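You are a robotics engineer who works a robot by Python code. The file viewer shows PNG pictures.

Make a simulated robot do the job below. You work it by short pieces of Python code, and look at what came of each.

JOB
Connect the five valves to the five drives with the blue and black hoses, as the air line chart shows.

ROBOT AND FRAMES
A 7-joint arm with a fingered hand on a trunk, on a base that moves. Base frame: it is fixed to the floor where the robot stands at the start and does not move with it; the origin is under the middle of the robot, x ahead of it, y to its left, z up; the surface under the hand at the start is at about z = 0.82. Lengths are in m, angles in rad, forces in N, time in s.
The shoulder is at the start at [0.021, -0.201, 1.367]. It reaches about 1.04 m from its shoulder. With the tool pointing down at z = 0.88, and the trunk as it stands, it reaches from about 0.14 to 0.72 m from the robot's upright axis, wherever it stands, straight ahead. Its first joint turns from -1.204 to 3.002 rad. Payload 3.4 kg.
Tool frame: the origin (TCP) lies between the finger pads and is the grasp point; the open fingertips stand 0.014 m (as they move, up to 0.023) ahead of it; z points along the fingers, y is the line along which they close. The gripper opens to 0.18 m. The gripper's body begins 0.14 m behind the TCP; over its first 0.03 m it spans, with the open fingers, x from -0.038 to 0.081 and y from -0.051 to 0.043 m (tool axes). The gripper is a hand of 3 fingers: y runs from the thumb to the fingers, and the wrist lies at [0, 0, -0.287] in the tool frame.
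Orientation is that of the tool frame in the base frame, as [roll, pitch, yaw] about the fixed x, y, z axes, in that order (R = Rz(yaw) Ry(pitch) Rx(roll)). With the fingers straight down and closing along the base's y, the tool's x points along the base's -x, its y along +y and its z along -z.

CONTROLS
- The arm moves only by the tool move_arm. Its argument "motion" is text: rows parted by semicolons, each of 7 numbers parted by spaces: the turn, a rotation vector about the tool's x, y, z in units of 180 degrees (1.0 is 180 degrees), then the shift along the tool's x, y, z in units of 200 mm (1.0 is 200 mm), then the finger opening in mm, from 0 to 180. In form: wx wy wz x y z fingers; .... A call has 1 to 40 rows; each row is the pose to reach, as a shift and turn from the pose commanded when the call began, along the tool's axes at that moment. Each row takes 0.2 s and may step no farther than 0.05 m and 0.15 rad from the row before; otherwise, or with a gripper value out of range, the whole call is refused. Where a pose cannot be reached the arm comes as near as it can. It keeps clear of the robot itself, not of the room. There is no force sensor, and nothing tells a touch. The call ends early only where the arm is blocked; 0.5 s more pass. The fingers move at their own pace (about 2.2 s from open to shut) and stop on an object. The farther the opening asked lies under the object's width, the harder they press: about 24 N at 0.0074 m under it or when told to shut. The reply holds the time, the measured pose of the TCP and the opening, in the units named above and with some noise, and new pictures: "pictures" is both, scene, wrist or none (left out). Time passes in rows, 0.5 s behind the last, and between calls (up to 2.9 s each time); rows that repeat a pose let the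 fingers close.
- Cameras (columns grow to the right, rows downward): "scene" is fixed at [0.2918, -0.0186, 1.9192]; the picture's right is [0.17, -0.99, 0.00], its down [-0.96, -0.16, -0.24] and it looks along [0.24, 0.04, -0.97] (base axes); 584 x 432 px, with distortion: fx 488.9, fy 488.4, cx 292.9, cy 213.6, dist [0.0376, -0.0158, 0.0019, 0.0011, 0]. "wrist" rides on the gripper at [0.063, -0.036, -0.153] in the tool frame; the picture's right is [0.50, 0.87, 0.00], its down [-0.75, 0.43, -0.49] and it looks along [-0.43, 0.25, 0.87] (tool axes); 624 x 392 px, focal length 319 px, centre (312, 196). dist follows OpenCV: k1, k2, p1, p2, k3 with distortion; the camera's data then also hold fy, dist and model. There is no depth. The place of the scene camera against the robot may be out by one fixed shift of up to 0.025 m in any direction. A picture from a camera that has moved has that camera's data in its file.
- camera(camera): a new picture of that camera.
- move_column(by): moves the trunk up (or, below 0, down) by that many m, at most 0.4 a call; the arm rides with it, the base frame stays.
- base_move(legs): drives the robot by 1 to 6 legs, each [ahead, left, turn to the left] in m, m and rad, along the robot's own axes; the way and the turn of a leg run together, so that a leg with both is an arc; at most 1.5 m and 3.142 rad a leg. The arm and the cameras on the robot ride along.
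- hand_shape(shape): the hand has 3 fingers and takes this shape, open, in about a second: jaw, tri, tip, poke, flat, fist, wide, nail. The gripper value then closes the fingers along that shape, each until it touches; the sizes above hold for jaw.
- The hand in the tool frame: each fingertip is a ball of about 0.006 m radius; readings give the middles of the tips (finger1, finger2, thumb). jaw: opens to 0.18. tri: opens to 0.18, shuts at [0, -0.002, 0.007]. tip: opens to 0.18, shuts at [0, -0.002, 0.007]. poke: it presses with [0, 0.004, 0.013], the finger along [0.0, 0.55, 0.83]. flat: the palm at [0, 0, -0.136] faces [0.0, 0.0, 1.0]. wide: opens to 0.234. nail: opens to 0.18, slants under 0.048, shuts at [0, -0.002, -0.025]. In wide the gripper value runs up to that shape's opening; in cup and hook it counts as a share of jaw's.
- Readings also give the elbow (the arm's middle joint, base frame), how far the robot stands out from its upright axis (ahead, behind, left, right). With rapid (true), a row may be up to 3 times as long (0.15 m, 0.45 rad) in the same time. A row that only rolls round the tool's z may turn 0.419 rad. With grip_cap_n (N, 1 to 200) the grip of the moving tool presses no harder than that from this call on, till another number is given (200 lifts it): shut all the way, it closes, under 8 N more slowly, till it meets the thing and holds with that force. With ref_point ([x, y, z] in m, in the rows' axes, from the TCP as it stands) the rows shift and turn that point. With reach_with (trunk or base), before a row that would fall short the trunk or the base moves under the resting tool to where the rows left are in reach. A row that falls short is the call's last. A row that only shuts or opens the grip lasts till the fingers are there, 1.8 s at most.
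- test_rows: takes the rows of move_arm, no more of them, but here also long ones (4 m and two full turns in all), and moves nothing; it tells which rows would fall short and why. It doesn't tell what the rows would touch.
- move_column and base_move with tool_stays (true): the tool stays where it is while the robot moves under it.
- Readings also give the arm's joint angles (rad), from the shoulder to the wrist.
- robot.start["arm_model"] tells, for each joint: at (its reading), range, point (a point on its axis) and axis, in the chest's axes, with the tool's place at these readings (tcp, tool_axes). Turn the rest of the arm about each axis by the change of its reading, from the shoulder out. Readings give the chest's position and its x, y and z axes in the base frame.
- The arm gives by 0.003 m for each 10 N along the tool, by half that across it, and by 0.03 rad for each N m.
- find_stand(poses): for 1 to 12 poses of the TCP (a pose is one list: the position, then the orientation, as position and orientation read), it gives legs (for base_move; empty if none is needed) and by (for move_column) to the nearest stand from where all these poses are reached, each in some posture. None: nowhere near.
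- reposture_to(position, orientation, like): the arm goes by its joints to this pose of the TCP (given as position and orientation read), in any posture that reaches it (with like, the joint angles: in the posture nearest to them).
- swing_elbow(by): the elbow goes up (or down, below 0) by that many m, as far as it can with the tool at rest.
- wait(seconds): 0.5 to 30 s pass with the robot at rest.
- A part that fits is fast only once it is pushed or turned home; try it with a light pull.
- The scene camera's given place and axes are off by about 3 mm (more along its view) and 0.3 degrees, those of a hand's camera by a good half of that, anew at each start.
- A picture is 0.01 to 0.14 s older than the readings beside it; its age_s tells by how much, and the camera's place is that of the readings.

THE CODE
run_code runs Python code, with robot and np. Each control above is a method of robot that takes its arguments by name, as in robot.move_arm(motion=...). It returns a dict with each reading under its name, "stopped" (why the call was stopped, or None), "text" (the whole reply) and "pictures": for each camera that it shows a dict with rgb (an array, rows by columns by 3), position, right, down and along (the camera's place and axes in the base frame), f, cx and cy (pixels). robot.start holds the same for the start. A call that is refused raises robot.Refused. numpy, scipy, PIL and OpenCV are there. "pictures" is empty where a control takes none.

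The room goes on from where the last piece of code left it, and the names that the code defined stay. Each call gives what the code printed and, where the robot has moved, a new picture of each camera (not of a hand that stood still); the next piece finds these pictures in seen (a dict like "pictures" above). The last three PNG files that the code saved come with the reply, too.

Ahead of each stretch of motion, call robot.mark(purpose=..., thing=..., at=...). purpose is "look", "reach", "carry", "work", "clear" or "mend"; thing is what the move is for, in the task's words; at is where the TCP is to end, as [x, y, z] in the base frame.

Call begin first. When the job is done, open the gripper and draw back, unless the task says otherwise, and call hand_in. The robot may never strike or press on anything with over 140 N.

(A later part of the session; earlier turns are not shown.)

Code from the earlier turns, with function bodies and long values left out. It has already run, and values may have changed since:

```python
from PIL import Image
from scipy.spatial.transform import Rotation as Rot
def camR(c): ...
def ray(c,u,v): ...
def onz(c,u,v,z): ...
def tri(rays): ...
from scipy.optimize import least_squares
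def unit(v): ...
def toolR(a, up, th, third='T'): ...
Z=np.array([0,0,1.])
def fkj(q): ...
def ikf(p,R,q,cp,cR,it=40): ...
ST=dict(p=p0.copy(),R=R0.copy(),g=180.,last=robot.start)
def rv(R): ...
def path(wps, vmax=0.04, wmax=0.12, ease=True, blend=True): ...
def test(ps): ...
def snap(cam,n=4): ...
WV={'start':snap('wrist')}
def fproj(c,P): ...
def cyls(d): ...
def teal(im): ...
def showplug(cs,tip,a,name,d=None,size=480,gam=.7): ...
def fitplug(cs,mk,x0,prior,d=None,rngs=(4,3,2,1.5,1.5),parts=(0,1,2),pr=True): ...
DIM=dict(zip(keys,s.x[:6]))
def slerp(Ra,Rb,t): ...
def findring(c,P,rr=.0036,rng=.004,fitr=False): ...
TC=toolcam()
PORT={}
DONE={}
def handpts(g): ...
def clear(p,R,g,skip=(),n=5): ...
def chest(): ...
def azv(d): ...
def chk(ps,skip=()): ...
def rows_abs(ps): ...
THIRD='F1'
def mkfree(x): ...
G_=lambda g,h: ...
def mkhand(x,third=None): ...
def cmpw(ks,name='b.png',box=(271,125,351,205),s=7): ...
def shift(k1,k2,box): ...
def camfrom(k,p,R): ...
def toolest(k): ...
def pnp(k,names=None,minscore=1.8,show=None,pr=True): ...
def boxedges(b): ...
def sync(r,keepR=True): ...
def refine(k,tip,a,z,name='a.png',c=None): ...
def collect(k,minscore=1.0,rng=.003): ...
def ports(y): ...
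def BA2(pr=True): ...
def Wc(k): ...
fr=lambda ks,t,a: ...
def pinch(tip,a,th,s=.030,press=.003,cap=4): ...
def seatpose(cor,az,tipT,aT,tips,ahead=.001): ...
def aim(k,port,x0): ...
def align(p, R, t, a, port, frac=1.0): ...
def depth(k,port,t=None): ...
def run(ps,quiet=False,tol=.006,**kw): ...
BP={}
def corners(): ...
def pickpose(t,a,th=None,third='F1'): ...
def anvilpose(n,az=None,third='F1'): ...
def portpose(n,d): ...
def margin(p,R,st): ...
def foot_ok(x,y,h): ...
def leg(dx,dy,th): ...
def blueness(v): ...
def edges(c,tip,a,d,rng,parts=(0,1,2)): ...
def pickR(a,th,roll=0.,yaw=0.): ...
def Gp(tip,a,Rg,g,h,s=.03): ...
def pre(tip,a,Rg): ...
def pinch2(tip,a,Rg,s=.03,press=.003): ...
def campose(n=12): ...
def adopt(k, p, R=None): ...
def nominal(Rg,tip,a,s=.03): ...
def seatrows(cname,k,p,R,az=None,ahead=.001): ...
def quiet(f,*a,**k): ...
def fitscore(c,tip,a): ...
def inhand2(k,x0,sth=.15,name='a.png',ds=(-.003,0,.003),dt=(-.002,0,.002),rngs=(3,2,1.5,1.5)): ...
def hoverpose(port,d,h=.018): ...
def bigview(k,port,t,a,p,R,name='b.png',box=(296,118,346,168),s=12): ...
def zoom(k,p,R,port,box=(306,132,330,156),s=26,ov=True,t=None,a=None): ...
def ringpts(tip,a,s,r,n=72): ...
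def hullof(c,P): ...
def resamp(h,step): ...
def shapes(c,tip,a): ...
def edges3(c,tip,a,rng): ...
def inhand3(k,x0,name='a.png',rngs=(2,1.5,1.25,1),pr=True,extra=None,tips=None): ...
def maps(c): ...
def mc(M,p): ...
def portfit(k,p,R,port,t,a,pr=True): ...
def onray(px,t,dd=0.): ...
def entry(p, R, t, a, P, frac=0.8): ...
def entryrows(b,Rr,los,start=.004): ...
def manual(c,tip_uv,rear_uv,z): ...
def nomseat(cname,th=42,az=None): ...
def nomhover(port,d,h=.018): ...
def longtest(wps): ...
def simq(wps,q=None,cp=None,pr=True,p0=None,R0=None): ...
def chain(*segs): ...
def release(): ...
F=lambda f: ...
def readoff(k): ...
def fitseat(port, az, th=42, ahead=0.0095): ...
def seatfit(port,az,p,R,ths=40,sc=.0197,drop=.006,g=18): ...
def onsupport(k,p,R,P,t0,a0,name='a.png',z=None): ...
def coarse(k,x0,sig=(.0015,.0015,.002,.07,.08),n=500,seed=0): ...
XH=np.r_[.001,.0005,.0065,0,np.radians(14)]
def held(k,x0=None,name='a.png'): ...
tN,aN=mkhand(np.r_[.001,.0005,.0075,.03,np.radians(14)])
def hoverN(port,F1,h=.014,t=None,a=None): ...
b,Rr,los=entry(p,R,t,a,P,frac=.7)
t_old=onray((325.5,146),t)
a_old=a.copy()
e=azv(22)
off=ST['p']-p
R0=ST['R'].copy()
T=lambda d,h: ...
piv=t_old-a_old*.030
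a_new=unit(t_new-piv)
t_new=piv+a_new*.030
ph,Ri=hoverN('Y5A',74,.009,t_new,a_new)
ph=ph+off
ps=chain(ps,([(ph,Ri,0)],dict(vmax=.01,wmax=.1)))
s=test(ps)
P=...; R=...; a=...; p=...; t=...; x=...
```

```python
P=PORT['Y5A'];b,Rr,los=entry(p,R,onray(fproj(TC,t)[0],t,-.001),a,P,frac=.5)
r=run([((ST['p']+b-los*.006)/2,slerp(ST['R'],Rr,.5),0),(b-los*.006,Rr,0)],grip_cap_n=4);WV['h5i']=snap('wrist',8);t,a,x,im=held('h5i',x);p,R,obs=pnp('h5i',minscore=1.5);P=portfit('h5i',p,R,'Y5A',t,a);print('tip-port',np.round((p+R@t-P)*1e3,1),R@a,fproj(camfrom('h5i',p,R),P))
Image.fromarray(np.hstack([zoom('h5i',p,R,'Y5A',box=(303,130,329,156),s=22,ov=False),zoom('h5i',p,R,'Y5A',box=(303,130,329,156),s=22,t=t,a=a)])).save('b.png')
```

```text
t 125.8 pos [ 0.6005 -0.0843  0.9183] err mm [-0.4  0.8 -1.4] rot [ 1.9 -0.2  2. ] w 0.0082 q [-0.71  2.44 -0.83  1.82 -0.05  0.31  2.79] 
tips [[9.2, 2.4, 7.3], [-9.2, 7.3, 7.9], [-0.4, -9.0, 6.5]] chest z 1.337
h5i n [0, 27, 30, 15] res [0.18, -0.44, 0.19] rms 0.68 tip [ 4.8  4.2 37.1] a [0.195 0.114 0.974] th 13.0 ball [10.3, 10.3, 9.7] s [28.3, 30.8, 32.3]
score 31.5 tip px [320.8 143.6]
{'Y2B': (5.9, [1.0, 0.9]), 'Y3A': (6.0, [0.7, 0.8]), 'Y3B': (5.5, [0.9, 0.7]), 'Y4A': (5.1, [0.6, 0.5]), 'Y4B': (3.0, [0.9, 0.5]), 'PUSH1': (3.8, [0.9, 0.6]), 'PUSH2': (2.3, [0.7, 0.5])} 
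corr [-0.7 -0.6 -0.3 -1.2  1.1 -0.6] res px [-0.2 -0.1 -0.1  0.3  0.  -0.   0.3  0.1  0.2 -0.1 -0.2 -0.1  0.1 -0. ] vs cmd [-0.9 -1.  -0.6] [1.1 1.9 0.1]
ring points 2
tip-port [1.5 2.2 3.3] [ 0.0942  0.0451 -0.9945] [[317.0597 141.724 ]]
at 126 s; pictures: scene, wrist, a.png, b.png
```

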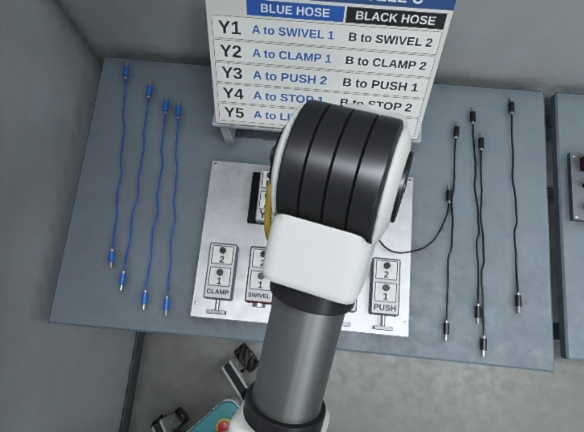

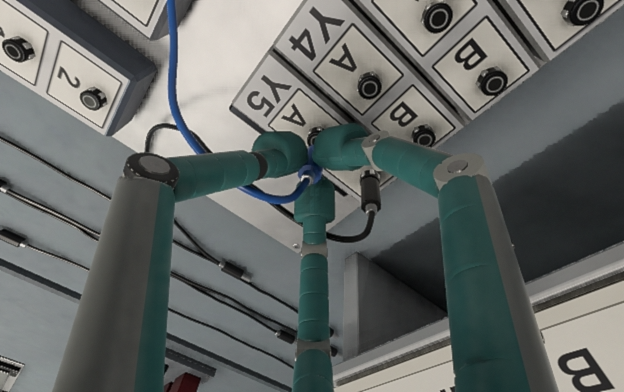

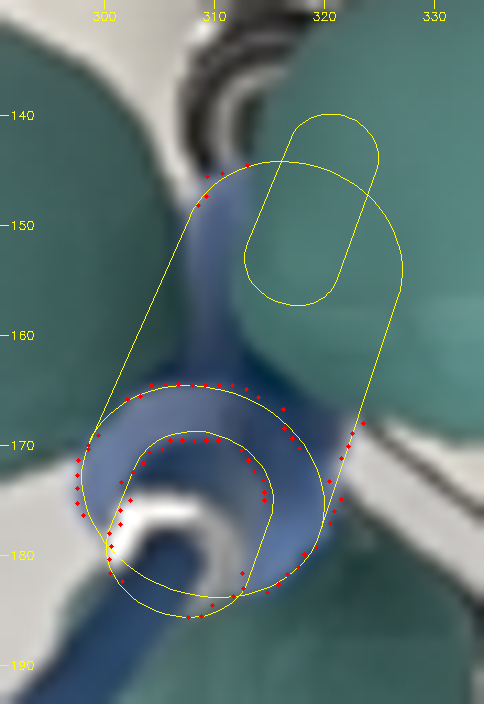

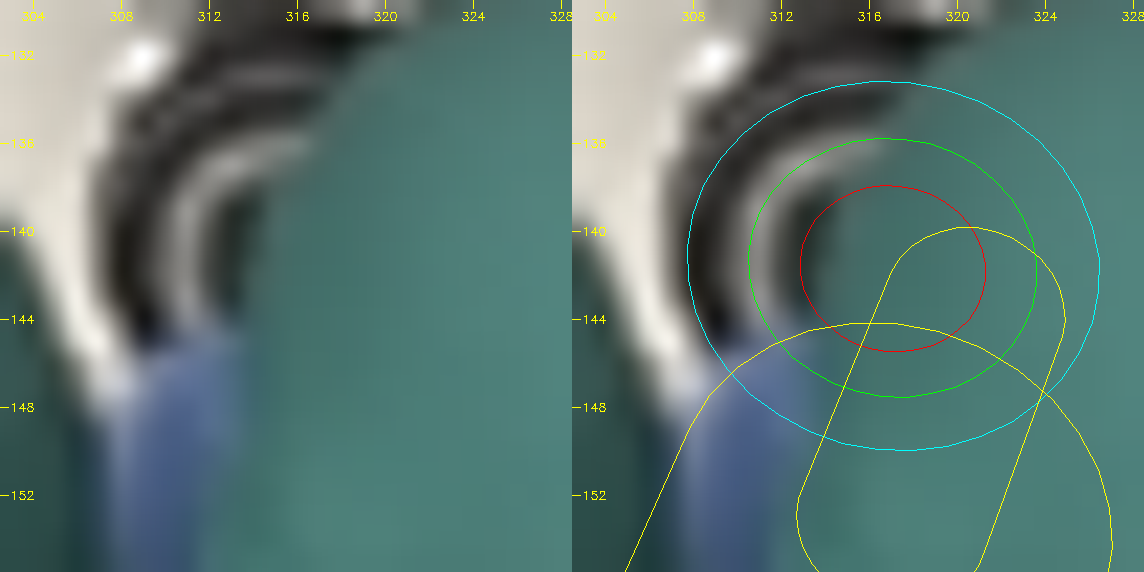

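```python
t_=onray((319.4,143.6),t,-.0015);tip_in=t_.copy();c=camfrom('h5i',p,R);u0=fproj(c,P)[0];eu=unit(onz(c,u0[0]+1,u0[1],P[2])-P);P=P-eu*.0002
b,Rr,los=entry(p,R,t_,a,P,frac=.6);h=los*[1,1,0];print(np.round((b-ST['p'])*1e3,1),np.round((p+R@t_-P)*1e3,1),eu,los)
def searchrows(b,Rr,los,eu,w=.0011):
    h=los*[1,1,0]
    return [(q,Rr,0) for q in(b-los*.003-eu*w,b-los*.001-eu*w,b+los*.001-eu*w,b+h*.001-Z*.002-eu*w*.5,b+h*.0007-Z*.0025+eu*w*.4,b+h*.0003-Z*.003+eu*w*1.3,b-Z*.004+eu*w*.5,b-Z*.005)]
robot.mark(purpose='work',thing='push the blue plug into Y5 A',at=(b-Z*.016).tolist())
free=p-ST['p'];r=run(searchrows(b,Rr,los,eu));WV['i5f']=snap('wrist',6);print('free offset',np.round(free*1e3,1));p3,R3=depth('i5f','Y5A')
t2,a2,x2,im=held('i5f',x);print('tip-port',np.round((p3+R3@t2-P)*1e3,1),R3@a2);cmpw(['h5i','i5f'],box=(294,126,334,190),s=10)
```

```text
[ 1.5 -1.4 -4.6] [0.6 2.4 4.6] [0.6838 0.7297 0.    ] [ 0.2716 -0.4729 -1.    ]
t 127.8 pos [ 0.6018 -0.0855  0.9106] err mm [-0.5  1.   0.5] rot [1.8 0.3 1.5] w 0.0094 q [-0.79  2.45 -0.79  1.76 -0.03  0.39  2.79] 
tips [[7.9, 2.9, 7.3], [-10.0, 6.8, 5.9], [0.1, -8.5, 5.7]] chest z 1.3375
free offset [-0.9 -1.  -0.6]
i5f tip-port [-0.7  0.9 -4. ] give [-1.5  0.1  0.4] rings 7
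i5f n [4, 26, 25, 16] res [0.14, 0.17, -0.24, 0.12] rms 0.68 tip [ 2.2  2.3 37.1] a [0.144 0.062 0.988] th 8.9 ball [10.2, 10.0, 9.2] s [28.6, 32.3, 32.0]
score 31.6 tip px [316.1 145.5]
tip-port [-0.8 -1.9 -4.8] [ 0.0007 -0.047  -0.9989]
at 128 s; pictures: scene, wrist, a.png, b.png
```

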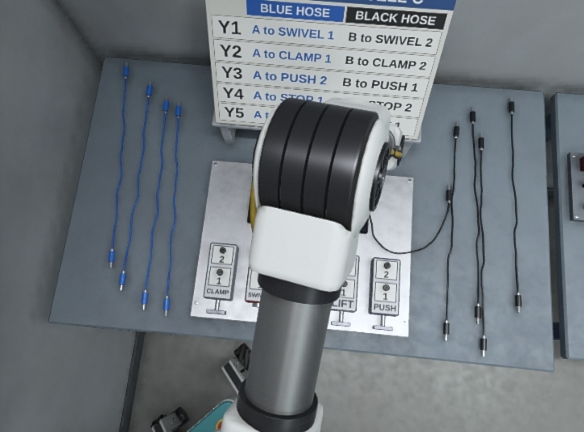

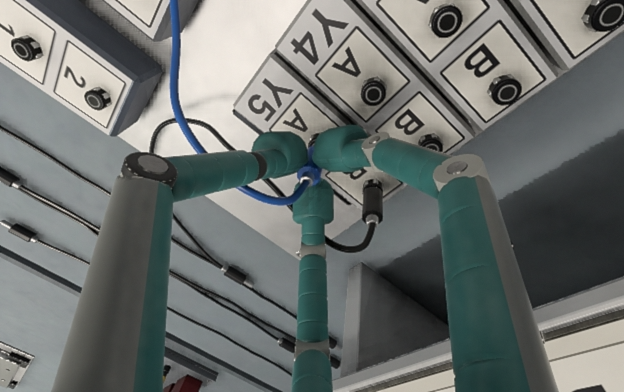

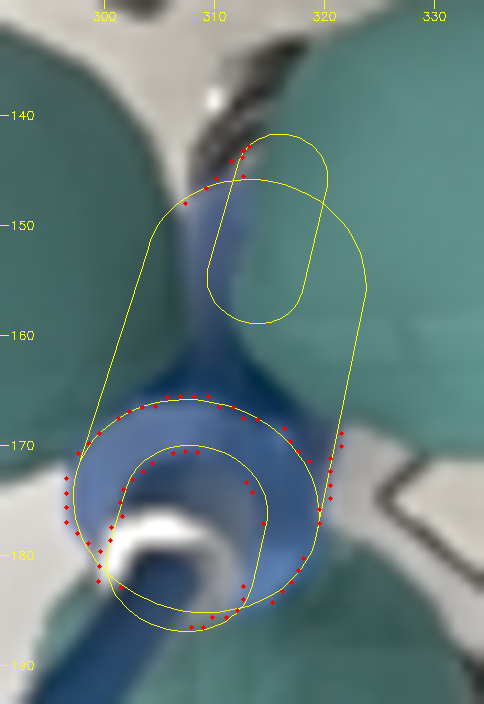

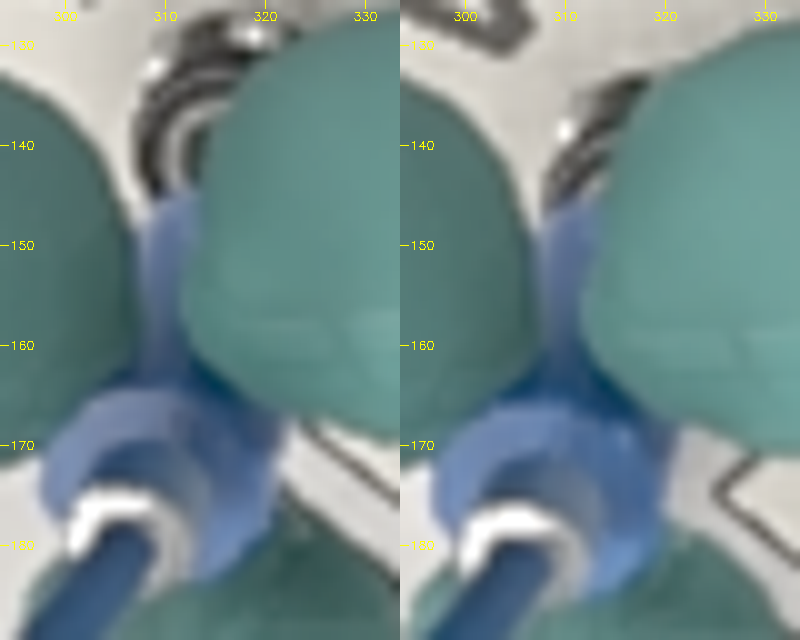

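```python
sv=DONE.pop('LIFT2');tq,aq,xq,_=held('i5c',name=None);pq,Rq,_=pnp('i5c',minscore=1.5,pr=False);print('i5c',np.round((pq+Rq@tq-PORT['LIFT2'])*1e3,1));DONE['LIFT2']=sv
r=run([(b-Z*.006,Rr,0),(b-Z*.008,Rr,0)],grip_cap_n=12);WV['i5g']=snap('wrist',6);p3,R3=depth('i5g','Y5A')
t2,a2,x2,im=held('i5g',x2);print('tip-port',np.round((p3+R3@t2-P)*1e3,1),R3@a2);cmpw(['i5f','i5g'],box=(294,126,334,190),s=10)
```

```text
i5c n [5, 23, 13, 10] res [-0.06, 0.2, -0.03, -0.01] rms 0.67 tip [ 2.5  0.4 32.8] a [0.06  0.008 0.998] th 3.2 ball [9.6, 10.0, 10.3] s [26.5, 28.3, 28.3]
score 36.1 tip px [313.7 146.1]
i5c [ 0.5  0.2 -4.9]
t 128.7 pos [ 0.6017 -0.0853  0.9082] err mm [-0.6  1.2  1.1] rot [ 2.1 -0.7  1.7] w 0.0094 q [-0.79  2.45 -0.78  1.75 -0.03  0.38  2.79] 
tips [[7.5, 2.3, 5.8], [-9.0, 6.8, 6.7], [0.0, -8.1, 6.3]] chest z 1.3375
i5g tip-port [-0.7  0.7 -6.7] give [-1.6 -0.1  0.7] rings 6
i5g n [0, 22, 16, 17] res [0.07, -0.25, 0.03] rms 0.64 tip [ 1.8  1.6 35.7] a [0.126 0.031 0.992] th 7.2 ball [9.5, 9.4, 9.0] s [28.9, 29.9, 29.6]
score 28.5 tip px [314.8 146.2]
tip-port [-1.4 -2.3 -6. ] [-0.0252 -0.0708 -0.9972]
at 129 s; pictures: scene, wrist, a.png, b.png
```

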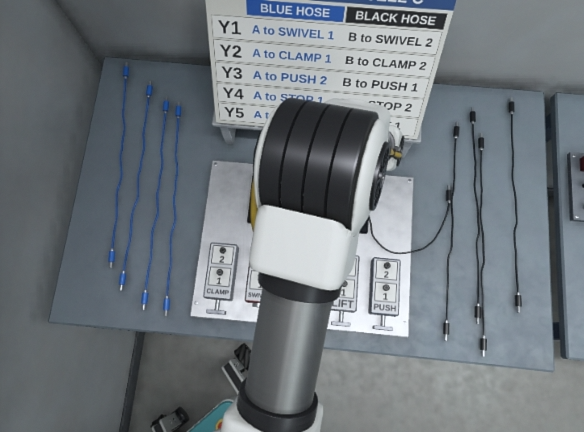

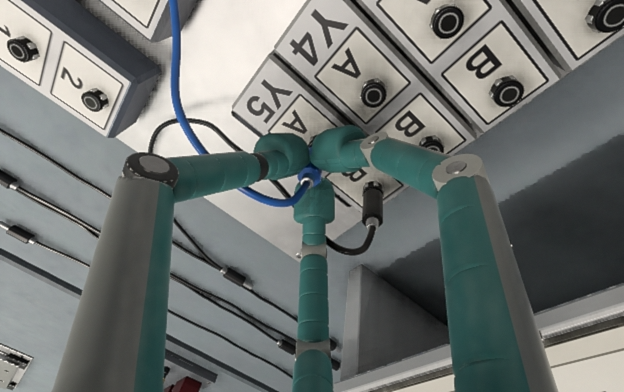

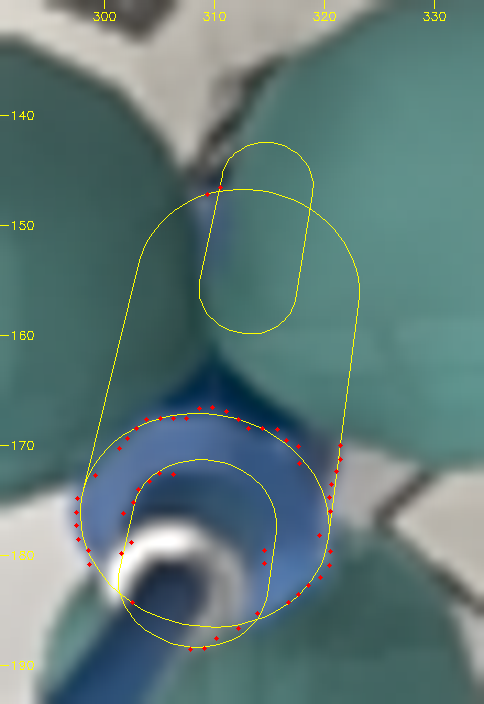

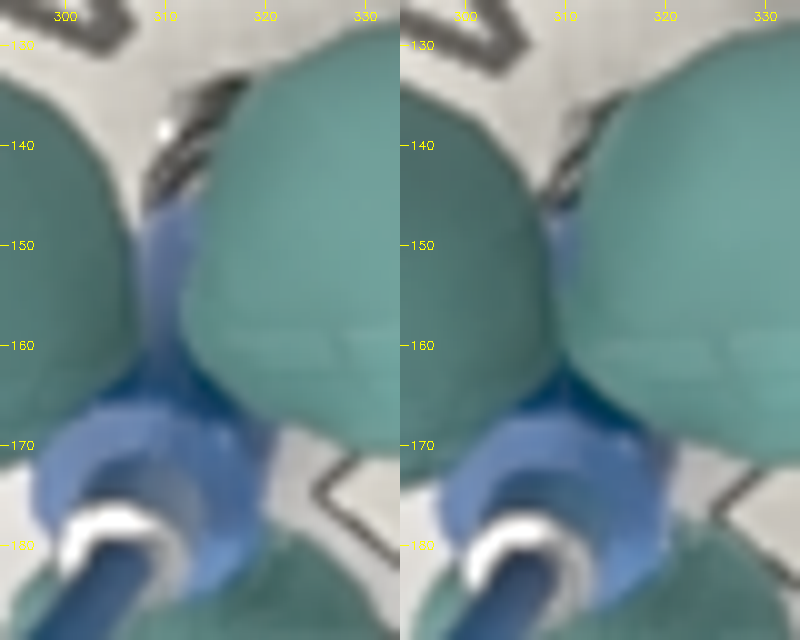

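```python
r=run([(b-Z*d,Rr,0) for d in(.011,.015,.019,.023)],tol=.02,grip_cap_n=24);WV['i5h']=snap('wrist',6);p3,R3=depth('i5h','Y5A')
t2,a2,x2,im=held('i5h',x2-[0,0,.002,0,0]);print('tip-port',np.round((p3+R3@t2-P)*1e3,1),R3@a2);cmpw(['i5g','i5h'],box=(294,126,334,190),s=10)
sv=DONE.pop('LIFT2');tq,aq,xq,_=held('i5d',xq,name=None);pq,Rq,_=pnp('i5d',minscore=1.5,pr=False);print('i5d',np.round((pq+Rq@tq-PORT['LIFT2'])*1e3,1));DONE['LIFT2']=sv
```

```text
t 130.1 pos [ 0.6004 -0.0893  0.8966] err mm [-1.9 -2.8  4.5] rot [-1.5 -2.6 -4.1] w 0.0101 q [-0.83  2.43 -0.77  1.74 -0.02  0.37  2.79] 
tips [[6.0, -6.6, 3.2], [-1.9, 10.5, 5.3], [0.4, -4.4, 3.8]] chest z 1.3378
i5h tip-port [ -0.3  -3.8 -18.2] give [-1.3 -4.5  4.2] rings 3
i5h n [0, 19, 16, 17] res [0.08, -0.32, -0.06] rms 0.72 tip [ 7.9  5.5 25.3] a [0.138 0.099 0.985] th 9.7 ball [9.9, 9.9, 8.8] s [23.2, 20.6, 23.2]
score 17.5 tip px [325.7 147.3]
tip-port [ 1.5  1.9 -8.8] [ 0.0431 -0.0446 -0.9981]
i5d n [7, 31, 13, 8] res [0.02, 0.09, -0.09, 0.11] rms 0.74 tip [ 6.   1.9 29. ] a [0.159 0.064 0.985] th 9.8 ball [8.4, 8.9, 9.6] s [22.8, 26.0, 26.2]
score 32.6 tip px [318.8 144.8]
i5d [ -0.7  -2.6 -14.1]
at 130 s; pictures: scene, wrist, a.png, b.png
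```

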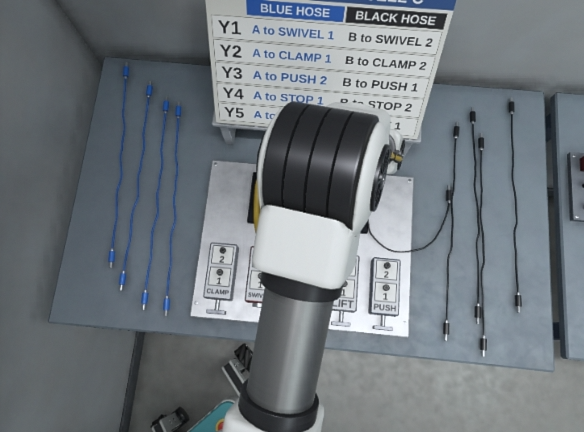

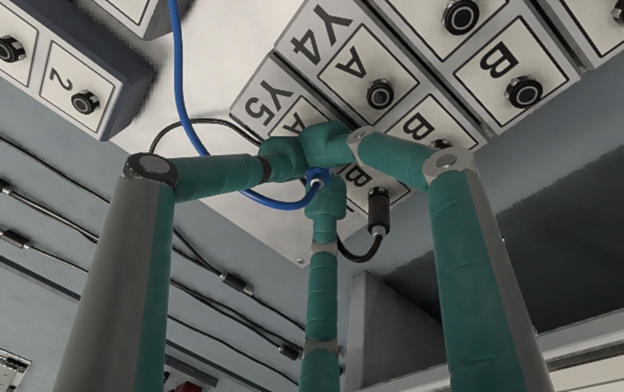

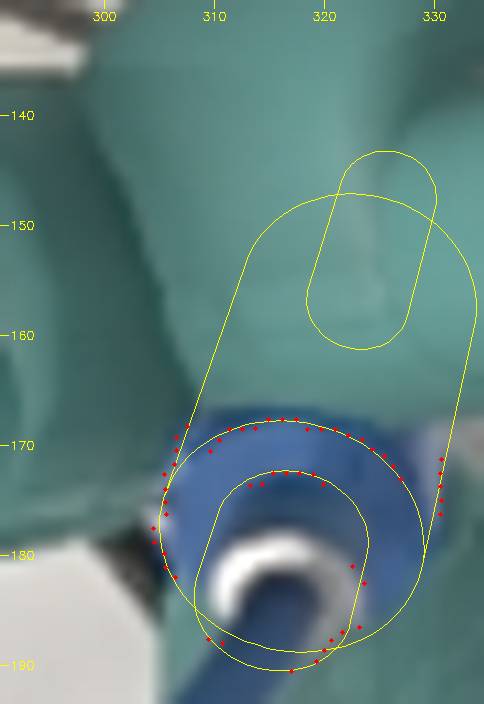

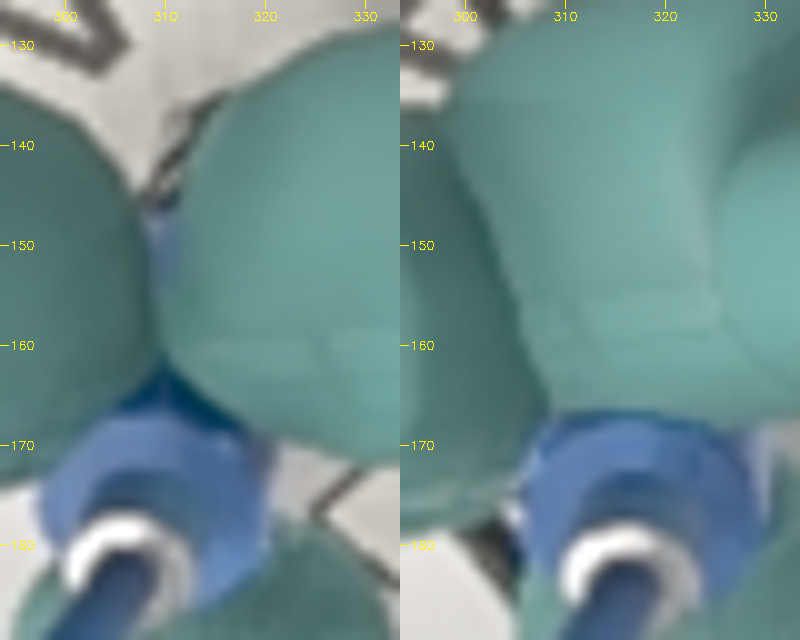

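```python
def pnp(k,names=None,minscore=1.8,show=None,pr=True):
    w=WV[k];p0_,R0_=toolest(k);p0_=w['cmd'][0]+readoff(k);p,R=p0_,R0_
    def pose(x): return p0_+x[:3],Rot.from_rotvec(x[3:]).as_matrix()@R0_
    for rng in(.003,.001):
        c=camfrom(k,p,R);obs={}
        for n,P in PORT.items():
            if n in DONE or (names and n not in names): continue
            Q=camR(c)@(P-c['position']);u=fproj(c,P)[0]
            if Q[2]<.03 or Q[2]>.3 or not(6<u[0]<618 and 6<u[1]<386): continue
            if teal(c['f32'][int(u[1]),int(u[0])]) or np.hypot(u[0]-316,u[1]-148)<14: continue
            F_,uv_,sc,_=findring(c,P,.00383,rng=rng)
            if sc>minscore: obs[n]=(uv_,sc,F_-P)
        ns=list(obs)
        def f(x):
            cc_=camfrom(k,*pose(x));e=[(fproj(cc_,PORT[n])[0]-obs[n][0])/.45 for n in ns]
            return np.r_[np.ravel(e),x[:3]/.0009,x[3:]/.002]
        s=least_squares(f,np.zeros(6),x_scale=.001,loss='soft_l1');p,R=pose(s.x)
    if pr: print('rings',ns,'res',np.round(np.abs(s.fun[:2*len(ns)]).max()*.45,1) if ns else None,'vs cmd',np.round((p-w['cmd'][0])*1e3,1),np.round(rv(R@w['cmd'][1].T)*1e3,1))
    return p,R,obs
def rearheight(k,port,t,a,p,R):
    c=camfrom(k,p,R);u=fproj(TC,t-a*cyls(DIM)[1][1])[0];o,r=ray(c,*u);Q,e=tri([(o,r),(PORT[port],Z)])
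    print(k,'rear disc px',u.round(1),'depth of pin mm',round((cyls(DIM)[1][1]-(Q[2]-PORT[port][2]))*1e3,1),'miss',round(e[0]*2e3,1))
for k,port,x0 in(('i5h','Y5A',x2),('i5g','Y5A',XH),('i5f','Y5A',XH),('i5d','LIFT2',xq),('i5c','LIFT2',xq),('i5','LIFT2',XH)):
    tq,aq,_,_=quiet(held,k,x0,name=None);pq,Rq,_=pnp(k,minscore=1.5);rearheight(k,port,tq,aq,pq,Rq)
```

```text
rings ['Y3A', 'Y3B', 'Y4A', 'PUSH2'] res 0.2 vs cmd [-1.6 -4.5  4.9] [-2.5 -3.3 -4.3]
i5h rear disc px [317.5 177.7] depth of pin mm 13.4 miss 1.6
rings ['Y2B', 'Y3A', 'Y3B', 'Y4A', 'PUSH1', 'PUSH2'] res 0.3 vs cmd [-1.6 -0.1  0.7] [0.6 0.9 0.1]
i5g rear disc px [308.9 177.1] depth of pin mm 6.6 miss 0.6
rings ['Y2B', 'Y3A', 'Y3B', 'Y4A', 'Y4B', 'PUSH1', 'PUSH2'] res 0.3 vs cmd [-1.5  0.1  0.5] [0. 1. 0.]
i5f rear disc px [308.2 175.6] depth of pin mm 5.2 miss 1.0
rings ['Y2B', 'Y3A', 'Y3B', 'Y4A', 'Y4B', 'Y5A', 'STOP1', 'STOP2', 'LIFT1', 'PUSH1'] res 0.6 vs cmd [0.2 0.6 8.4] [-3.1 -2.9 -4.4]
i5d rear disc px [310.3 177.5] depth of pin mm 14.3 miss 1.3
rings ['Y2B', 'Y3B', 'Y4A', 'Y4B', 'Y5A', 'STOP1', 'LIFT1', 'PUSH1'] res 0.6 vs cmd [-0.9  0.3  3.5] [-2.3  2.5 -4.2]
i5c rear disc px [311.3 174.7] depth of pin mm 5.9 miss 2.4
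rings ['Y3B', 'Y4A', 'Y4B', 'Y5A', 'STOP1', 'LIFT1', 'PUSH1'] res 0.5 vs cmd [-1.5 -0.2  4.9] [-1.8 -1.3 -2.9]
i5 rear disc px [310.2 175.7] depth of pin mm 3.6 miss 1.9
at 130 s; pictures: none, as the robot has not moved
```

```python
robot.mark(purpose='clear',thing='blue plug in Y5 A',at=(b+Z*.06).tolist())
r=run([(b-Z*.017,Rr,12),(b-Z*.015,Rr,28),(b-Z*.014,Rr,28)],tol=.02);WV['r5']=snap('wrist',6);p3,R3,_=pnp('r5',minscore=1.5)
def standing(k,port,p,R,name='a.png',d0=.013):
    c=camfrom(k,p,R);P=PORT[port]
    def mk(x): a=unit([x[1],x[2],-1]);return P+a*x[0]+[x[3],x[4],0],a
    best=None
    for d in(d0,d0-.0035):
        x=np.array([d,0,0,0,0.]);x,E=fitplug([c],mk,x,lambda x:np.r_[x[1:3]/.01,x[3:]/.0002],rngs=(3,2,1.5,1.5),parts=(1,2),pr=False);s=fitscore(c,*mk(x))
        if best is None or s>best[0]: best=(s,x)
    s,x=best;print(k,port,'depth mm',round(x[0]*1e3,1),'tilt',np.round(x[1:3],3),'score',round(s,1))
    if name: showplug([c],*mk(x),name,size=560)
    return x[0]
standing('r5','Y5A',p3,R3);cmpw(['r5','r3'],box=(284,120,344,196),s=8)
```

```text
t 131.3 pos [ 0.6027 -0.0868  0.8996] err mm [ 0.4 -0.3 -1.5] rot [0.6 1.  0.3] w 0.0286 q [-0.81  2.44 -0.78  1.75 -0.02  0.37  2.79] 
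tips [[18.4, 9.1, 6.6], [-17.8, 9.5, 6.8], [-0.1, -20.6, 6.8]] chest z 1.3361
rings ['Y3A', 'Y3B', 'Y4A', 'PUSH2'] res 0.1 vs cmd [-1.3 -0.9 -1.2] [0.9 2.  0.3]
r5 Y5A depth mm 14.9 tilt [-0.04  0.03] score 74.5
at 131 s; pictures: scene, wrist, a.png, b.png
```

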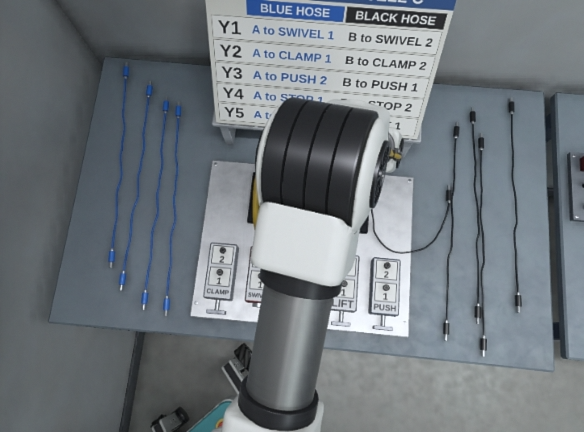

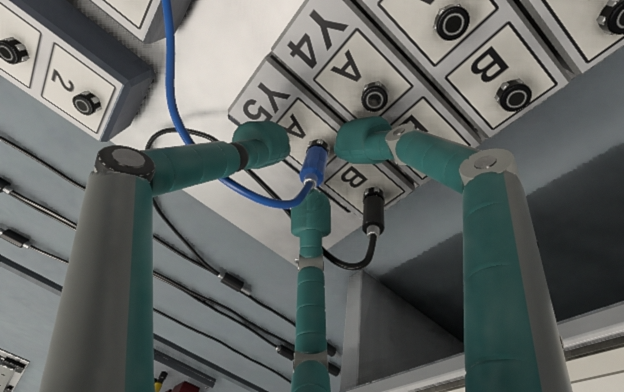

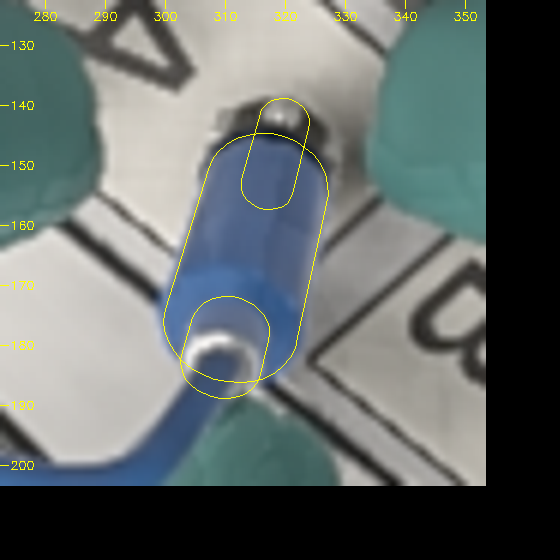

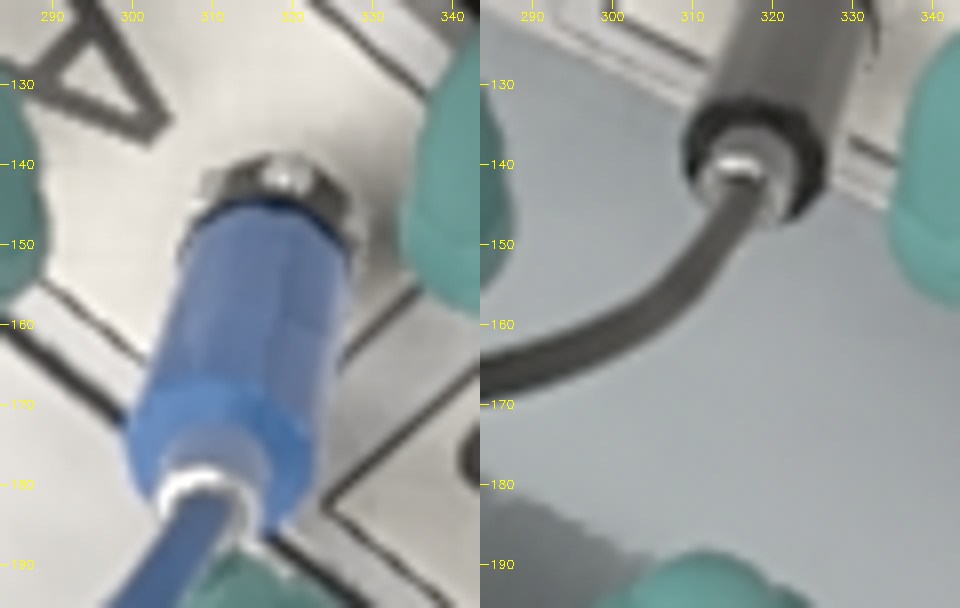

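```python
DONE['Y5A']='blue'
t4,a4=BP['b4n'];Rg=pickR(a4,41,0,-4);pp=pre(t4,a4,Rg);p0,R0=ST['p'].copy(),ST['R'].copy();F=lambda f:slerp(R0,Rg,f)
print(np.degrees(rv(Rg@R0.T)),clear(Gp(t4,a4,Rg,22,0),Rg,22,n=3))
go=path([(p0+Z*.085,R0,28),(np.array([.52,.09,1.01]),F(.5),28),(pp+[.05,-.005,.085],F(.93),26),(pp,Rg,26)],vmax=.04,wmax=.14)
print(len(go),test(go)[:300],chk(go[3:]))
simq([go[i] for i in range(2,len(go),3)]+[go[-1]])
pS,RS=nomseat('CLAMPFL',37,226);ph,Ri=hoverN('Y3A',184)
print(longtest([(p0+Z*.085,R0,28),(np.array([.52,.09,1.01]),F(.5),28),(pp,Rg,26),(pS,RS,11),(pS+Z*.06,RS,11),(ph,Ri,0)]))
```

```text
[ 52.4048  47.0661 100.4167] [(2.5, 'table', 'T.0.3'), (14.0, 'plate', 'T.1.0'), (28.2, 'CLAMP', 'T.2.0')]
21 would fall short: row 18, 19, 20, 21 (row 18: joint 1, 2 at its end (1 is at the shoulder); short by 0.027 m and 0.087 rad; another posture of the arm reaches the last pose; with reach_with the robot looks for a place from which the rows are in reach)
fingertips at the last pose, as now bent (base f (18.6, 'table', 'T.0.3', 17)
[-0.63  2.53 -0.88  1.78 -0.05  0.53  2.74] err 0.0 elbow [ 0.41 -0.01  1.57]
[-0.49  2.42 -0.76  1.74 -0.25  0.71  2.58] err 0.0 elbow [ 0.4  -0.07  1.57]
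[-0.46  2.27 -0.56  1.66 -0.38  0.93  2.41] err 0.0 elbow [ 0.41 -0.1   1.53]
[-0.65  2.16 -0.23  1.58 -0.44  1.1   2.22] err 0.0 elbow [ 0.44 -0.1   1.48]
[-1.02  2.23  0.12  1.49 -0.36  1.18  1.94] err 0.0 elbow [ 0.47 -0.03  1.43]
[-1.15  2.52  0.1   1.41 -0.03  1.21  1.5 ] err 0.198 elbow [0.46 0.08 1.43]
[-1.15  2.57  0.06  1.43  0.1   1.13  1.28] err 0.474 elbow [0.46 0.1  1.44]
[-1.15  2.57  0.06  1.43  0.1   1.13  1.28] err 0.474 elbow [0.46 0.1  1.44]
would fall short: row 3, 4, 5, 6 (row 3: joint 1, 2 at its end (1 is at the shoulder); short by 0.093 m and 0.332 rad; another posture of the arm reaches the last pose; with reach_with the robot looks for a place from which the rows are in reach) /7
at 131 s; pictures: scene, wrist
```

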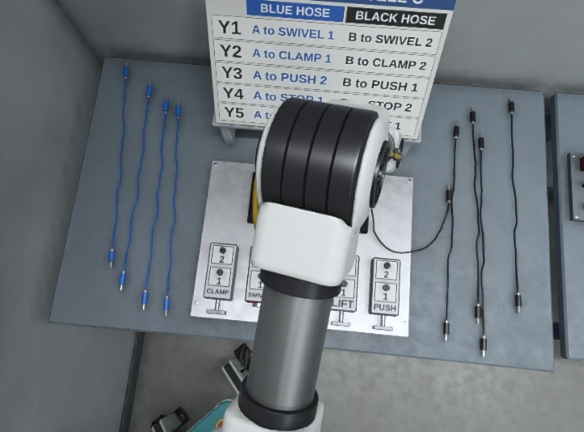

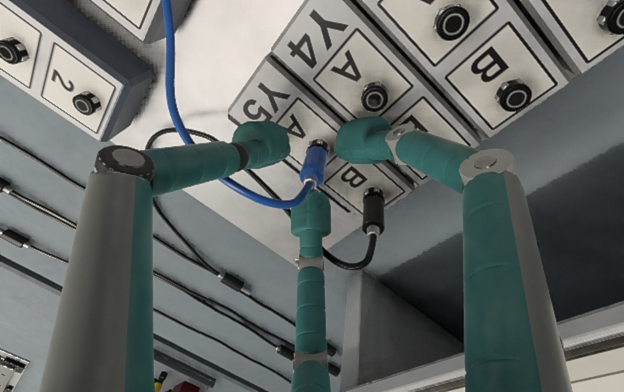

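```python
cp,cR=chest();q0=np.array(ST['last']['joint angles'])
qs,_=simq([(p0+Z*.085,R0,28)],pr=False)
pe=pp+[.05,0,.10];qe,e,_=ikf(pe,Rg,np.array([.82,.82,-1.02,1.28,1.83,-1.79,-.94]),cp,cR);print(qe,e)
for f in np.linspace(0,1,11):
    q=qs+(qe-qs)*f;pp_,RR,J,P_=fkj(q);pw=cp+cR@pp_;Rw=cR@RR;print(round(f,1),np.round(pw,2),np.round(Rw[:,2],2),'elbow',np.round(cp+cR@P_[3],2),clear(pw,Rw,28,n=1))
Rv=lambda F1:toolR(-Z,azv(F1),1e-4,THIRD)
for nm,W_ in dict(rollfirst=[(p0+Z*.085,R0,28),(np.array([.56,-.03,1.0]),Rv(140),28),(np.array([.50,.10,1.0]),Rv(186),28),(pp+[.05,-.005,.085],Rg,26),(pp,Rg,26)],
   late=[(p0+Z*.085,R0,28),(np.array([.50,.08,1.0]),Rv(100),28),(np.array([.42,.25,.99]),Rv(150),28),(pp+[.03,0,.085],slerp(Rv(186),Rg,.7),26),(pp,Rg,26)],
   lean=[(p0+Z*.085,R0,28),(np.array([.53,.06,1.0]),pickR(azv(100),65),28),(np.array([.45,.22,.99]),pickR(azv(140),60),28),(pp+[.03,0,.085],slerp(Rv(186),Rg,.8),26),(pp,Rg,26)]).items():
    ps=path(W_,vmax=.04,wmax=.14);print(nm,len(ps),test(ps)[:150]);print(simq(W_,pr=False))
```

```text
[ 1.0981  0.9643 -1.2535  1.5171  2.1284 -1.7269 -0.7918] 8.116263761475675e-15
0.0 [ 0.6  -0.09  0.99] [-0.02 -0.2  -0.98] elbow [ 0.41 -0.01  1.57] [(57.6, 'plugY5A', 'F1.0.0')]
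0.1 [ 0.69 -0.08  1.  ] [ 0.24 -0.01 -0.97] elbow [ 0.4  -0.08  1.56] [(19.5, 'chart', 'F2.0.0')]
0.2 [ 0.76 -0.1   1.01] [ 0.45  0.05 -0.89] elbow [ 0.39 -0.15  1.54] [(-14.1, 'chart', 'F2.1.0')]
0.3 [ 0.8  -0.15  1.  ] [ 0.55 -0.   -0.83] elbow [ 0.39 -0.2   1.49] [(-15.5, 'chart', 'F2.1.7')]
0.4 [ 0.8  -0.17  0.95] [ 0.54 -0.08 -0.84] elbow [ 0.38 -0.24  1.44] [(-15.2, 'chart', 'T.1.3')]
0.5 [ 0.76 -0.16  0.89] [ 0.41 -0.13 -0.9 ] elbow [ 0.39 -0.25  1.38] [(-16.3, 'footR', 'F2.0.8')]
0.6 [ 0.71 -0.11  0.83] [ 0.19 -0.09 -0.98] elbow [ 0.4  -0.24  1.32] [(-10.3, 'plate', 'T.0.3')]
0.7 [ 0.63 -0.01  0.79] [-0.07 -0.01 -1.  ] elbow [ 0.42 -0.21  1.28] [(-42.6, 'valves', 'T.1.3')]
0.8 [0.55 0.11 0.8 ] [-0.34  0.06 -0.94] elbow [ 0.44 -0.16  1.24] [(-28.7, 'table', 'F2.0.3')]
0.9 [0.47 0.21 0.86] [-0.59  0.04 -0.81] elbow [ 0.45 -0.1   1.23] [(-12.1, 'CLAMP', 'T.0.0')]
1.0 [0.39 0.28 0.95] [-0.75 -0.08 -0.66] elbow [ 0.47 -0.03  1.23] [(91.8, 'CLAMP', 'T.1.0')]
rollfirst 27 would fall short: row 23, 24, 25, 26, 27 (row 23: joint 1, 2 at its end (1 is at the shoulder); short by 0.004 m and 0.017 rad; another posture of the
(array([-1.1519,  2.5656,  0.0638,  1.4299,  0.1021,  1.1302,  1.2832]), np.float64(0.0))
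late 24 would fall short: row 22, 23, 24 (row 22: joint 1, 2 at its end (1 is at the shoulder); short by 0.023 m and 0.07 rad; another posture of the arm reac
(array([-1.1519,  2.5656,  0.0684,  1.4293,  0.0961,  1.1299,  1.2879]), np.float64(0.0))
lean 23 would fall short: row 21, 22, 23 (row 21: joint 1, 2 at its end (1 is at the shoulder); short by 0.035 m and 0.07 rad; another posture of the arm reac
(array([-1.1519,  2.5656,  0.0663,  1.4295,  0.0988,  1.13  ,  1.2858]), np.float64(0.0))
at 131 s; pictures: scene, wrist
```

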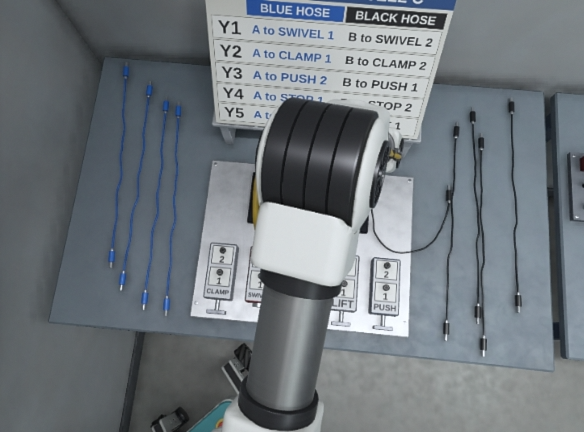

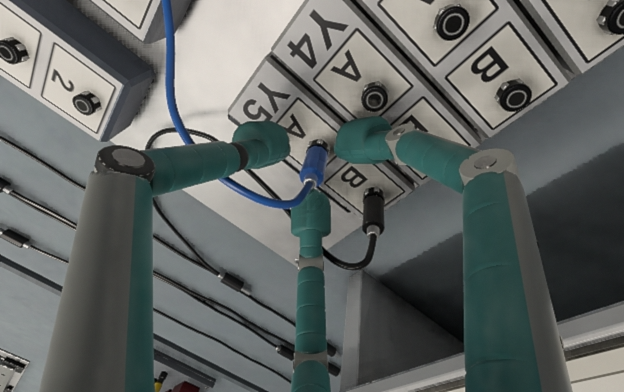

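```python
def jline(qa,qb,g=28,pr=True):
    m=(99,)
    for f in np.linspace(0,1,11):
        q=qa+(qb-qa)*f;pp_,RR,J,P_=fkj(q);pw=cp+cR@pp_;Rw=cR@RR;c_=clear(pw,Rw,g,n=1)[0];m=min(m,c_)
        if pr: print(round(f,1),np.round(pw,2),np.round(Rw[:,2],2),'elbow',np.round(cp+cR@P_[3],2),c_)
    return m
cp,cR=chest()
for like in([1.1,.96,-1.25,1.52,-1.01,1.73,2.35],[.3,1.3,-.6,1.5,-.8,1.5,2.2],[0.,1.5,-.4,1.5,-.6,1.4,2.0]):
    qe,e,_=ikf(pe,Rg,np.array(like),cp,cR);print(np.round(qe,2),e);jline(qs,qe)
```

```text
[ 1.16  0.94 -1.54  1.17 -0.98  1.71  1.96] 1.715375412623311e-14
0.0 [ 0.6  -0.09  0.99] [-0.02 -0.2  -0.98] elbow [ 0.41 -0.01  1.57] (57.6, 'plugY5A', 'F1.0.0')
0.1 [ 0.59 -0.1   0.99] [-0.1  -0.06 -0.99] elbow [ 0.4  -0.09  1.56] (58.4, 'plugY5A', 'F1.0.0')
0.2 [ 0.56 -0.11  0.97] [-0.18  0.08 -0.98] elbow [ 0.39 -0.16  1.53] (51.7, 'plugY5A', 'F2.0.0')
0.3 [ 0.53 -0.09  0.95] [-0.28  0.21 -0.94] elbow [ 0.38 -0.21  1.49] (43.7, 'plugY5A', 'F2.0.7')
0.4 [ 0.5  -0.06  0.92] [-0.38  0.32 -0.87] elbow [ 0.38 -0.24  1.43] (18.9, 'plugLIFT2', 'T.0.2')
0.5 [ 0.47 -0.01  0.9 ] [-0.49  0.38 -0.78] elbow [ 0.39 -0.25  1.37] (12.5, 'fSTOP2', 'F2.0.0')
0.6 [0.45 0.04 0.89] [-0.6   0.39 -0.7 ] elbow [ 0.4  -0.24  1.32] (4.5, 'SWIVEL', 'F2.0.0')
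0.7 [0.42 0.11 0.89] [-0.7   0.34 -0.63] elbow [ 0.42 -0.21  1.27] (5.6, 'SWIVEL', 'F2.0.8')
0.8 [0.41 0.17 0.9 ] [-0.77  0.23 -0.59] elbow [ 0.44 -0.15  1.24] (9.6, 'fCLAMP1', 'F2.0.0')
0.9 [0.39 0.22 0.92] [-0.79  0.08 -0.6 ] elbow [ 0.46 -0.09  1.23] (40.6, 'fCLAMP1', 'T.0.8')
1.0 [0.39 0.28 0.95] [-0.75 -0.08 -0.66] elbow [ 0.47 -0.02  1.24] (91.8, 'CLAMP', 'T.1.0')
[ 1.04  0.93 -1.33  1.16 -1.09  1.78  1.99] 2.867097222787156e-14
0.0 [ 0.6  -0.09  0.99] [-0.02 -0.2  -0.98] elbow [ 0.41 -0.01  1.57] (57.6, 'plugY5A', 'F1.0.0')
0.1 [ 0.58 -0.1   0.98] [-0.11 -0.06 -0.99] elbow [ 0.4  -0.08  1.56] (56.4, 'plugY5A', 'F1.0.0')
0.2 [ 0.56 -0.09  0.97] [-0.2   0.08 -0.98] elbow [ 0.39 -0.15  1.53] (46.7, 'plugY5A', 'F2.0.0')
0.3 [ 0.53 -0.08  0.95] [-0.3   0.2  -0.93] elbow [ 0.39 -0.2   1.49] (40.2, 'plugY5A', 'F2.0.8')
0.4 [ 0.5  -0.05  0.93] [-0.4   0.29 -0.87] elbow [ 0.39 -0.24  1.43] (30.2, 'plugLIFT2', 'T.0.2')
0.5 [ 0.47 -0.    0.91] [-0.51  0.35 -0.79] elbow [ 0.39 -0.25  1.37] (19.5, 'fSTOP2', 'F2.0.0')
0.6 [0.45 0.05 0.9 ] [-0.61  0.35 -0.71] elbow [ 0.4  -0.24  1.31] (12.2, 'SWIVEL', 'F2.0.0')
0.7 [0.43 0.11 0.89] [-0.7   0.3  -0.64] elbow [ 0.42 -0.2   1.26] (11.9, 'SWIVEL', 'F2.0.0')
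0.8 [0.41 0.16 0.9 ] [-0.76  0.21 -0.61] elbow [ 0.43 -0.16  1.23] (12.8, 'fCLAMP1', 'F2.0.0')
0.9 [0.4  0.22 0.92] [-0.79  0.07 -0.62] elbow [ 0.45 -0.09  1.21] (42.6, 'fCLAMP1', 'T.0.7')
1.0 [0.39 0.28 0.95] [-0.75 -0.08 -0.66] elbow [ 0.46 -0.02  1.21] (91.8, 'CLAMP', 'T.1.0')
[ 1.02  0.92 -1.29  1.16 -1.11  1.79  2.  ] 3.313848353974243e-14
0.0 [ 0.6  -0.09  0.99] [-0.02 -0.2  -0.98] elbow [ 0.41 -0.01  1.57] (57.6, 'plugY5A', 'F1.0.0')
0.1 [ 0.58 -0.09  0.98] [-0.11 -0.06 -0.99] elbow [ 0.4  -0.08  1.56] (56.1, 'plugY5A', 'F1.0.0')
0.2 [ 0.56 -0.09  0.97] [-0.2   0.07 -0.98] elbow [ 0.39 -0.15  1.53] (46.2, 'plugY5A', 'F2.0.0')
0.3 [ 0.53 -0.08  0.95] [-0.3   0.2  -0.93] elbow [ 0.39 -0.2   1.49] (39.9, 'plugY5A', 'F2.1.0')
0.4 [ 0.5  -0.04  0.93] [-0.4   0.29 -0.87] elbow [ 0.39 -0.24  1.43] (32.1, 'plugLIFT2', 'T.0.2')
0.5 [ 0.47 -0.    0.91] [-0.51  0.34 -0.79] elbow [ 0.39 -0.25  1.37] (20.4, 'fSTOP2', 'F2.0.0')
0.6 [0.45 0.05 0.9 ] [-0.61  0.35 -0.71] elbow [ 0.4  -0.24  1.31] (13.3, 'SWIVEL', 'F2.0.0')
0.7 [0.43 0.11 0.9 ] [-0.7   0.3  -0.65] elbow [ 0.42 -0.2   1.26] (12.9, 'SWIVEL', 'F2.0.0')
0.8 [0.41 0.16 0.9 ] [-0.76  0.2  -0.61] elbow [ 0.43 -0.16  1.23] (13.5, 'fCLAMP1', 'F2.0.0')
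0.9 [0.4  0.22 0.92] [-0.78  0.07 -0.62] elbow [ 0.45 -0.09  1.21] (42.9, 'fCLAMP1', 'T.0.7')
1.0 [0.39 0.28 0.95] [-0.75 -0.08 -0.66] elbow [ 0.46 -0.02  1.21] (91.8, 'CLAMP', 'T.1.0')
at 131 s; pictures: none, as the robot has not moved
```

```python
pu=p0+[-.01,0,.105];Re=slerp(Rv(186),Rg,.7);pe=np.array([.41,.25,1.04])
qs,_=simq([(pu,R0,28)],pr=False);qe,e,_=ikf(pe,Re,np.array([.8,1.2,-1.2,1.5,-1.,1.5,2.1]),cp,cR);print(np.round(qe,2),e);m=jline(qs,qe)
zs=min((cp+cR@fkj(qs+(qe-qs)*f)[0])[2] for f in np.linspace(0,1,21));print(zs)
if m[0]>45 and zs>pu[2]-.045:
    run(path([(p0+Z*.06,R0,28),(pu,R0,28)],vmax=.04))
    robot.mark(purpose='reach',thing='near plug of the second blue hose',at=Gp(t4,a4,Rg,16,0).tolist())
    r=robot.reposture_to(position=pe.tolist(),orientation=Rot.from_matrix(Re).as_euler('xyz').tolist(),like=qe.tolist())
    ST['p'],ST['R']=pe.copy(),Re.copy();sync(r);print(r['text'])
```

```text
[ 1.3   1.12 -1.43  1.48 -1.14  1.72  2.17] 1.3933188378624375e-15
0.0 [ 0.59 -0.09  1.  ] [-0.03 -0.2  -0.98] elbow [ 0.39 -0.01  1.58] (74.8, 'plugY5A', 'F1.0.0')
0.1 [ 0.57 -0.09  1.  ] [-0.11 -0.05 -0.99] elbow [ 0.38 -0.09  1.58] (79.6, 'plugY5A', 'F2.0.0')
0.2 [ 0.54 -0.08  1.  ] [-0.2   0.09 -0.98] elbow [ 0.37 -0.16  1.56] (79.7, 'plugY5A', 'F2.0.0')
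0.3 [ 0.51 -0.06  0.98] [-0.3   0.21 -0.93] elbow [ 0.37 -0.21  1.52] (72.2, 'plugLIFT2', 'T.0.0')
0.4 [ 0.48 -0.02  0.97] [-0.4   0.3  -0.87] elbow [ 0.37 -0.25  1.47] (74.4, 'plugLIFT2', 'F2.0.2')
0.5 [0.45 0.02 0.96] [-0.5   0.35 -0.8 ] elbow [ 0.37 -0.26  1.41] (73.2, 'fSTOP2', 'F2.0.0')
0.6 [0.43 0.07 0.96] [-0.58  0.34 -0.74] elbow [ 0.39 -0.25  1.36] (70.2, 'fSWIVEL2', 'F2.0.2')
0.7 [0.41 0.12 0.97] [-0.65  0.28 -0.7 ] elbow [ 0.41 -0.23  1.31] (82.6, 'fCLAMP1', 'F2.0.0')
0.8 [0.4  0.16 0.98] [-0.68  0.18 -0.71] elbow [ 0.43 -0.19  1.29] (92.1, 'fCLAMP1', 'F2.0.0')
0.9 [0.4  0.21 1.01] [-0.65  0.06 -0.75] elbow [ 0.45 -0.14  1.28] (119.8, 'fCLAMP1', 'T.0.0')
1.0 [0.41 0.25 1.04] [-0.56 -0.06 -0.83] elbow [ 0.47 -0.08  1.29] (164.0, 'fCLAMP1', 'T.0.0')
0.9614213890381169
t 132.9 pos [ 0.5908 -0.0851  1.005 ] err mm [-1.5  1.4 -1.1] rot [0.6 1.  0.3] w 0.0286 q [-0.56  2.58 -0.92  1.85 -0.1   0.52  2.81] 
tips [[18.4, 9.1, 6.6], [-17.8, 9.5, 6.8], [-0.1, -20.6, 6.8]] chest z 1.3361
sync: moved [ 0.9 -0.9  0.1] [-0.1  1.4 -1.1] chest [-0.0613, 0.1119, 1.3411] [-0.0665, 0.1117, 0.863] None
clock: 137.7
position: [0.4109, 0.2491, 1.0401]
orientation: [2.812, -0.511, -2.427]
width: 0.0287
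shape: jaw
fingertips: [[0.0183, 0.0115, 0.0074], [-0.0178, 0.0095, 0.0068], [-0.0001, -0.0206, 0.0068]]
joint angles: [1.278, 1.121, -1.4, 1.503, -1.155, 1.719, 2.192]
elbow: [0.4724, -0.0768, 1.2865]
trunk travel left (down, up): [-0.443, 0.099]
robot x, y, heading: [-0.0665, 0.1117, 0.863]
stands out: [0.603, 0.284, 0.265, 0.611]
chest position: [-0.0613, 0.1119, 1.3411]
chest axes: [[0.653, 0.7573, -0.0076], [-0.7573, 0.653, 0.0056], [0.0092, 0.0021, 1.0]]
at 138 s; pictures: scene, wrist
```

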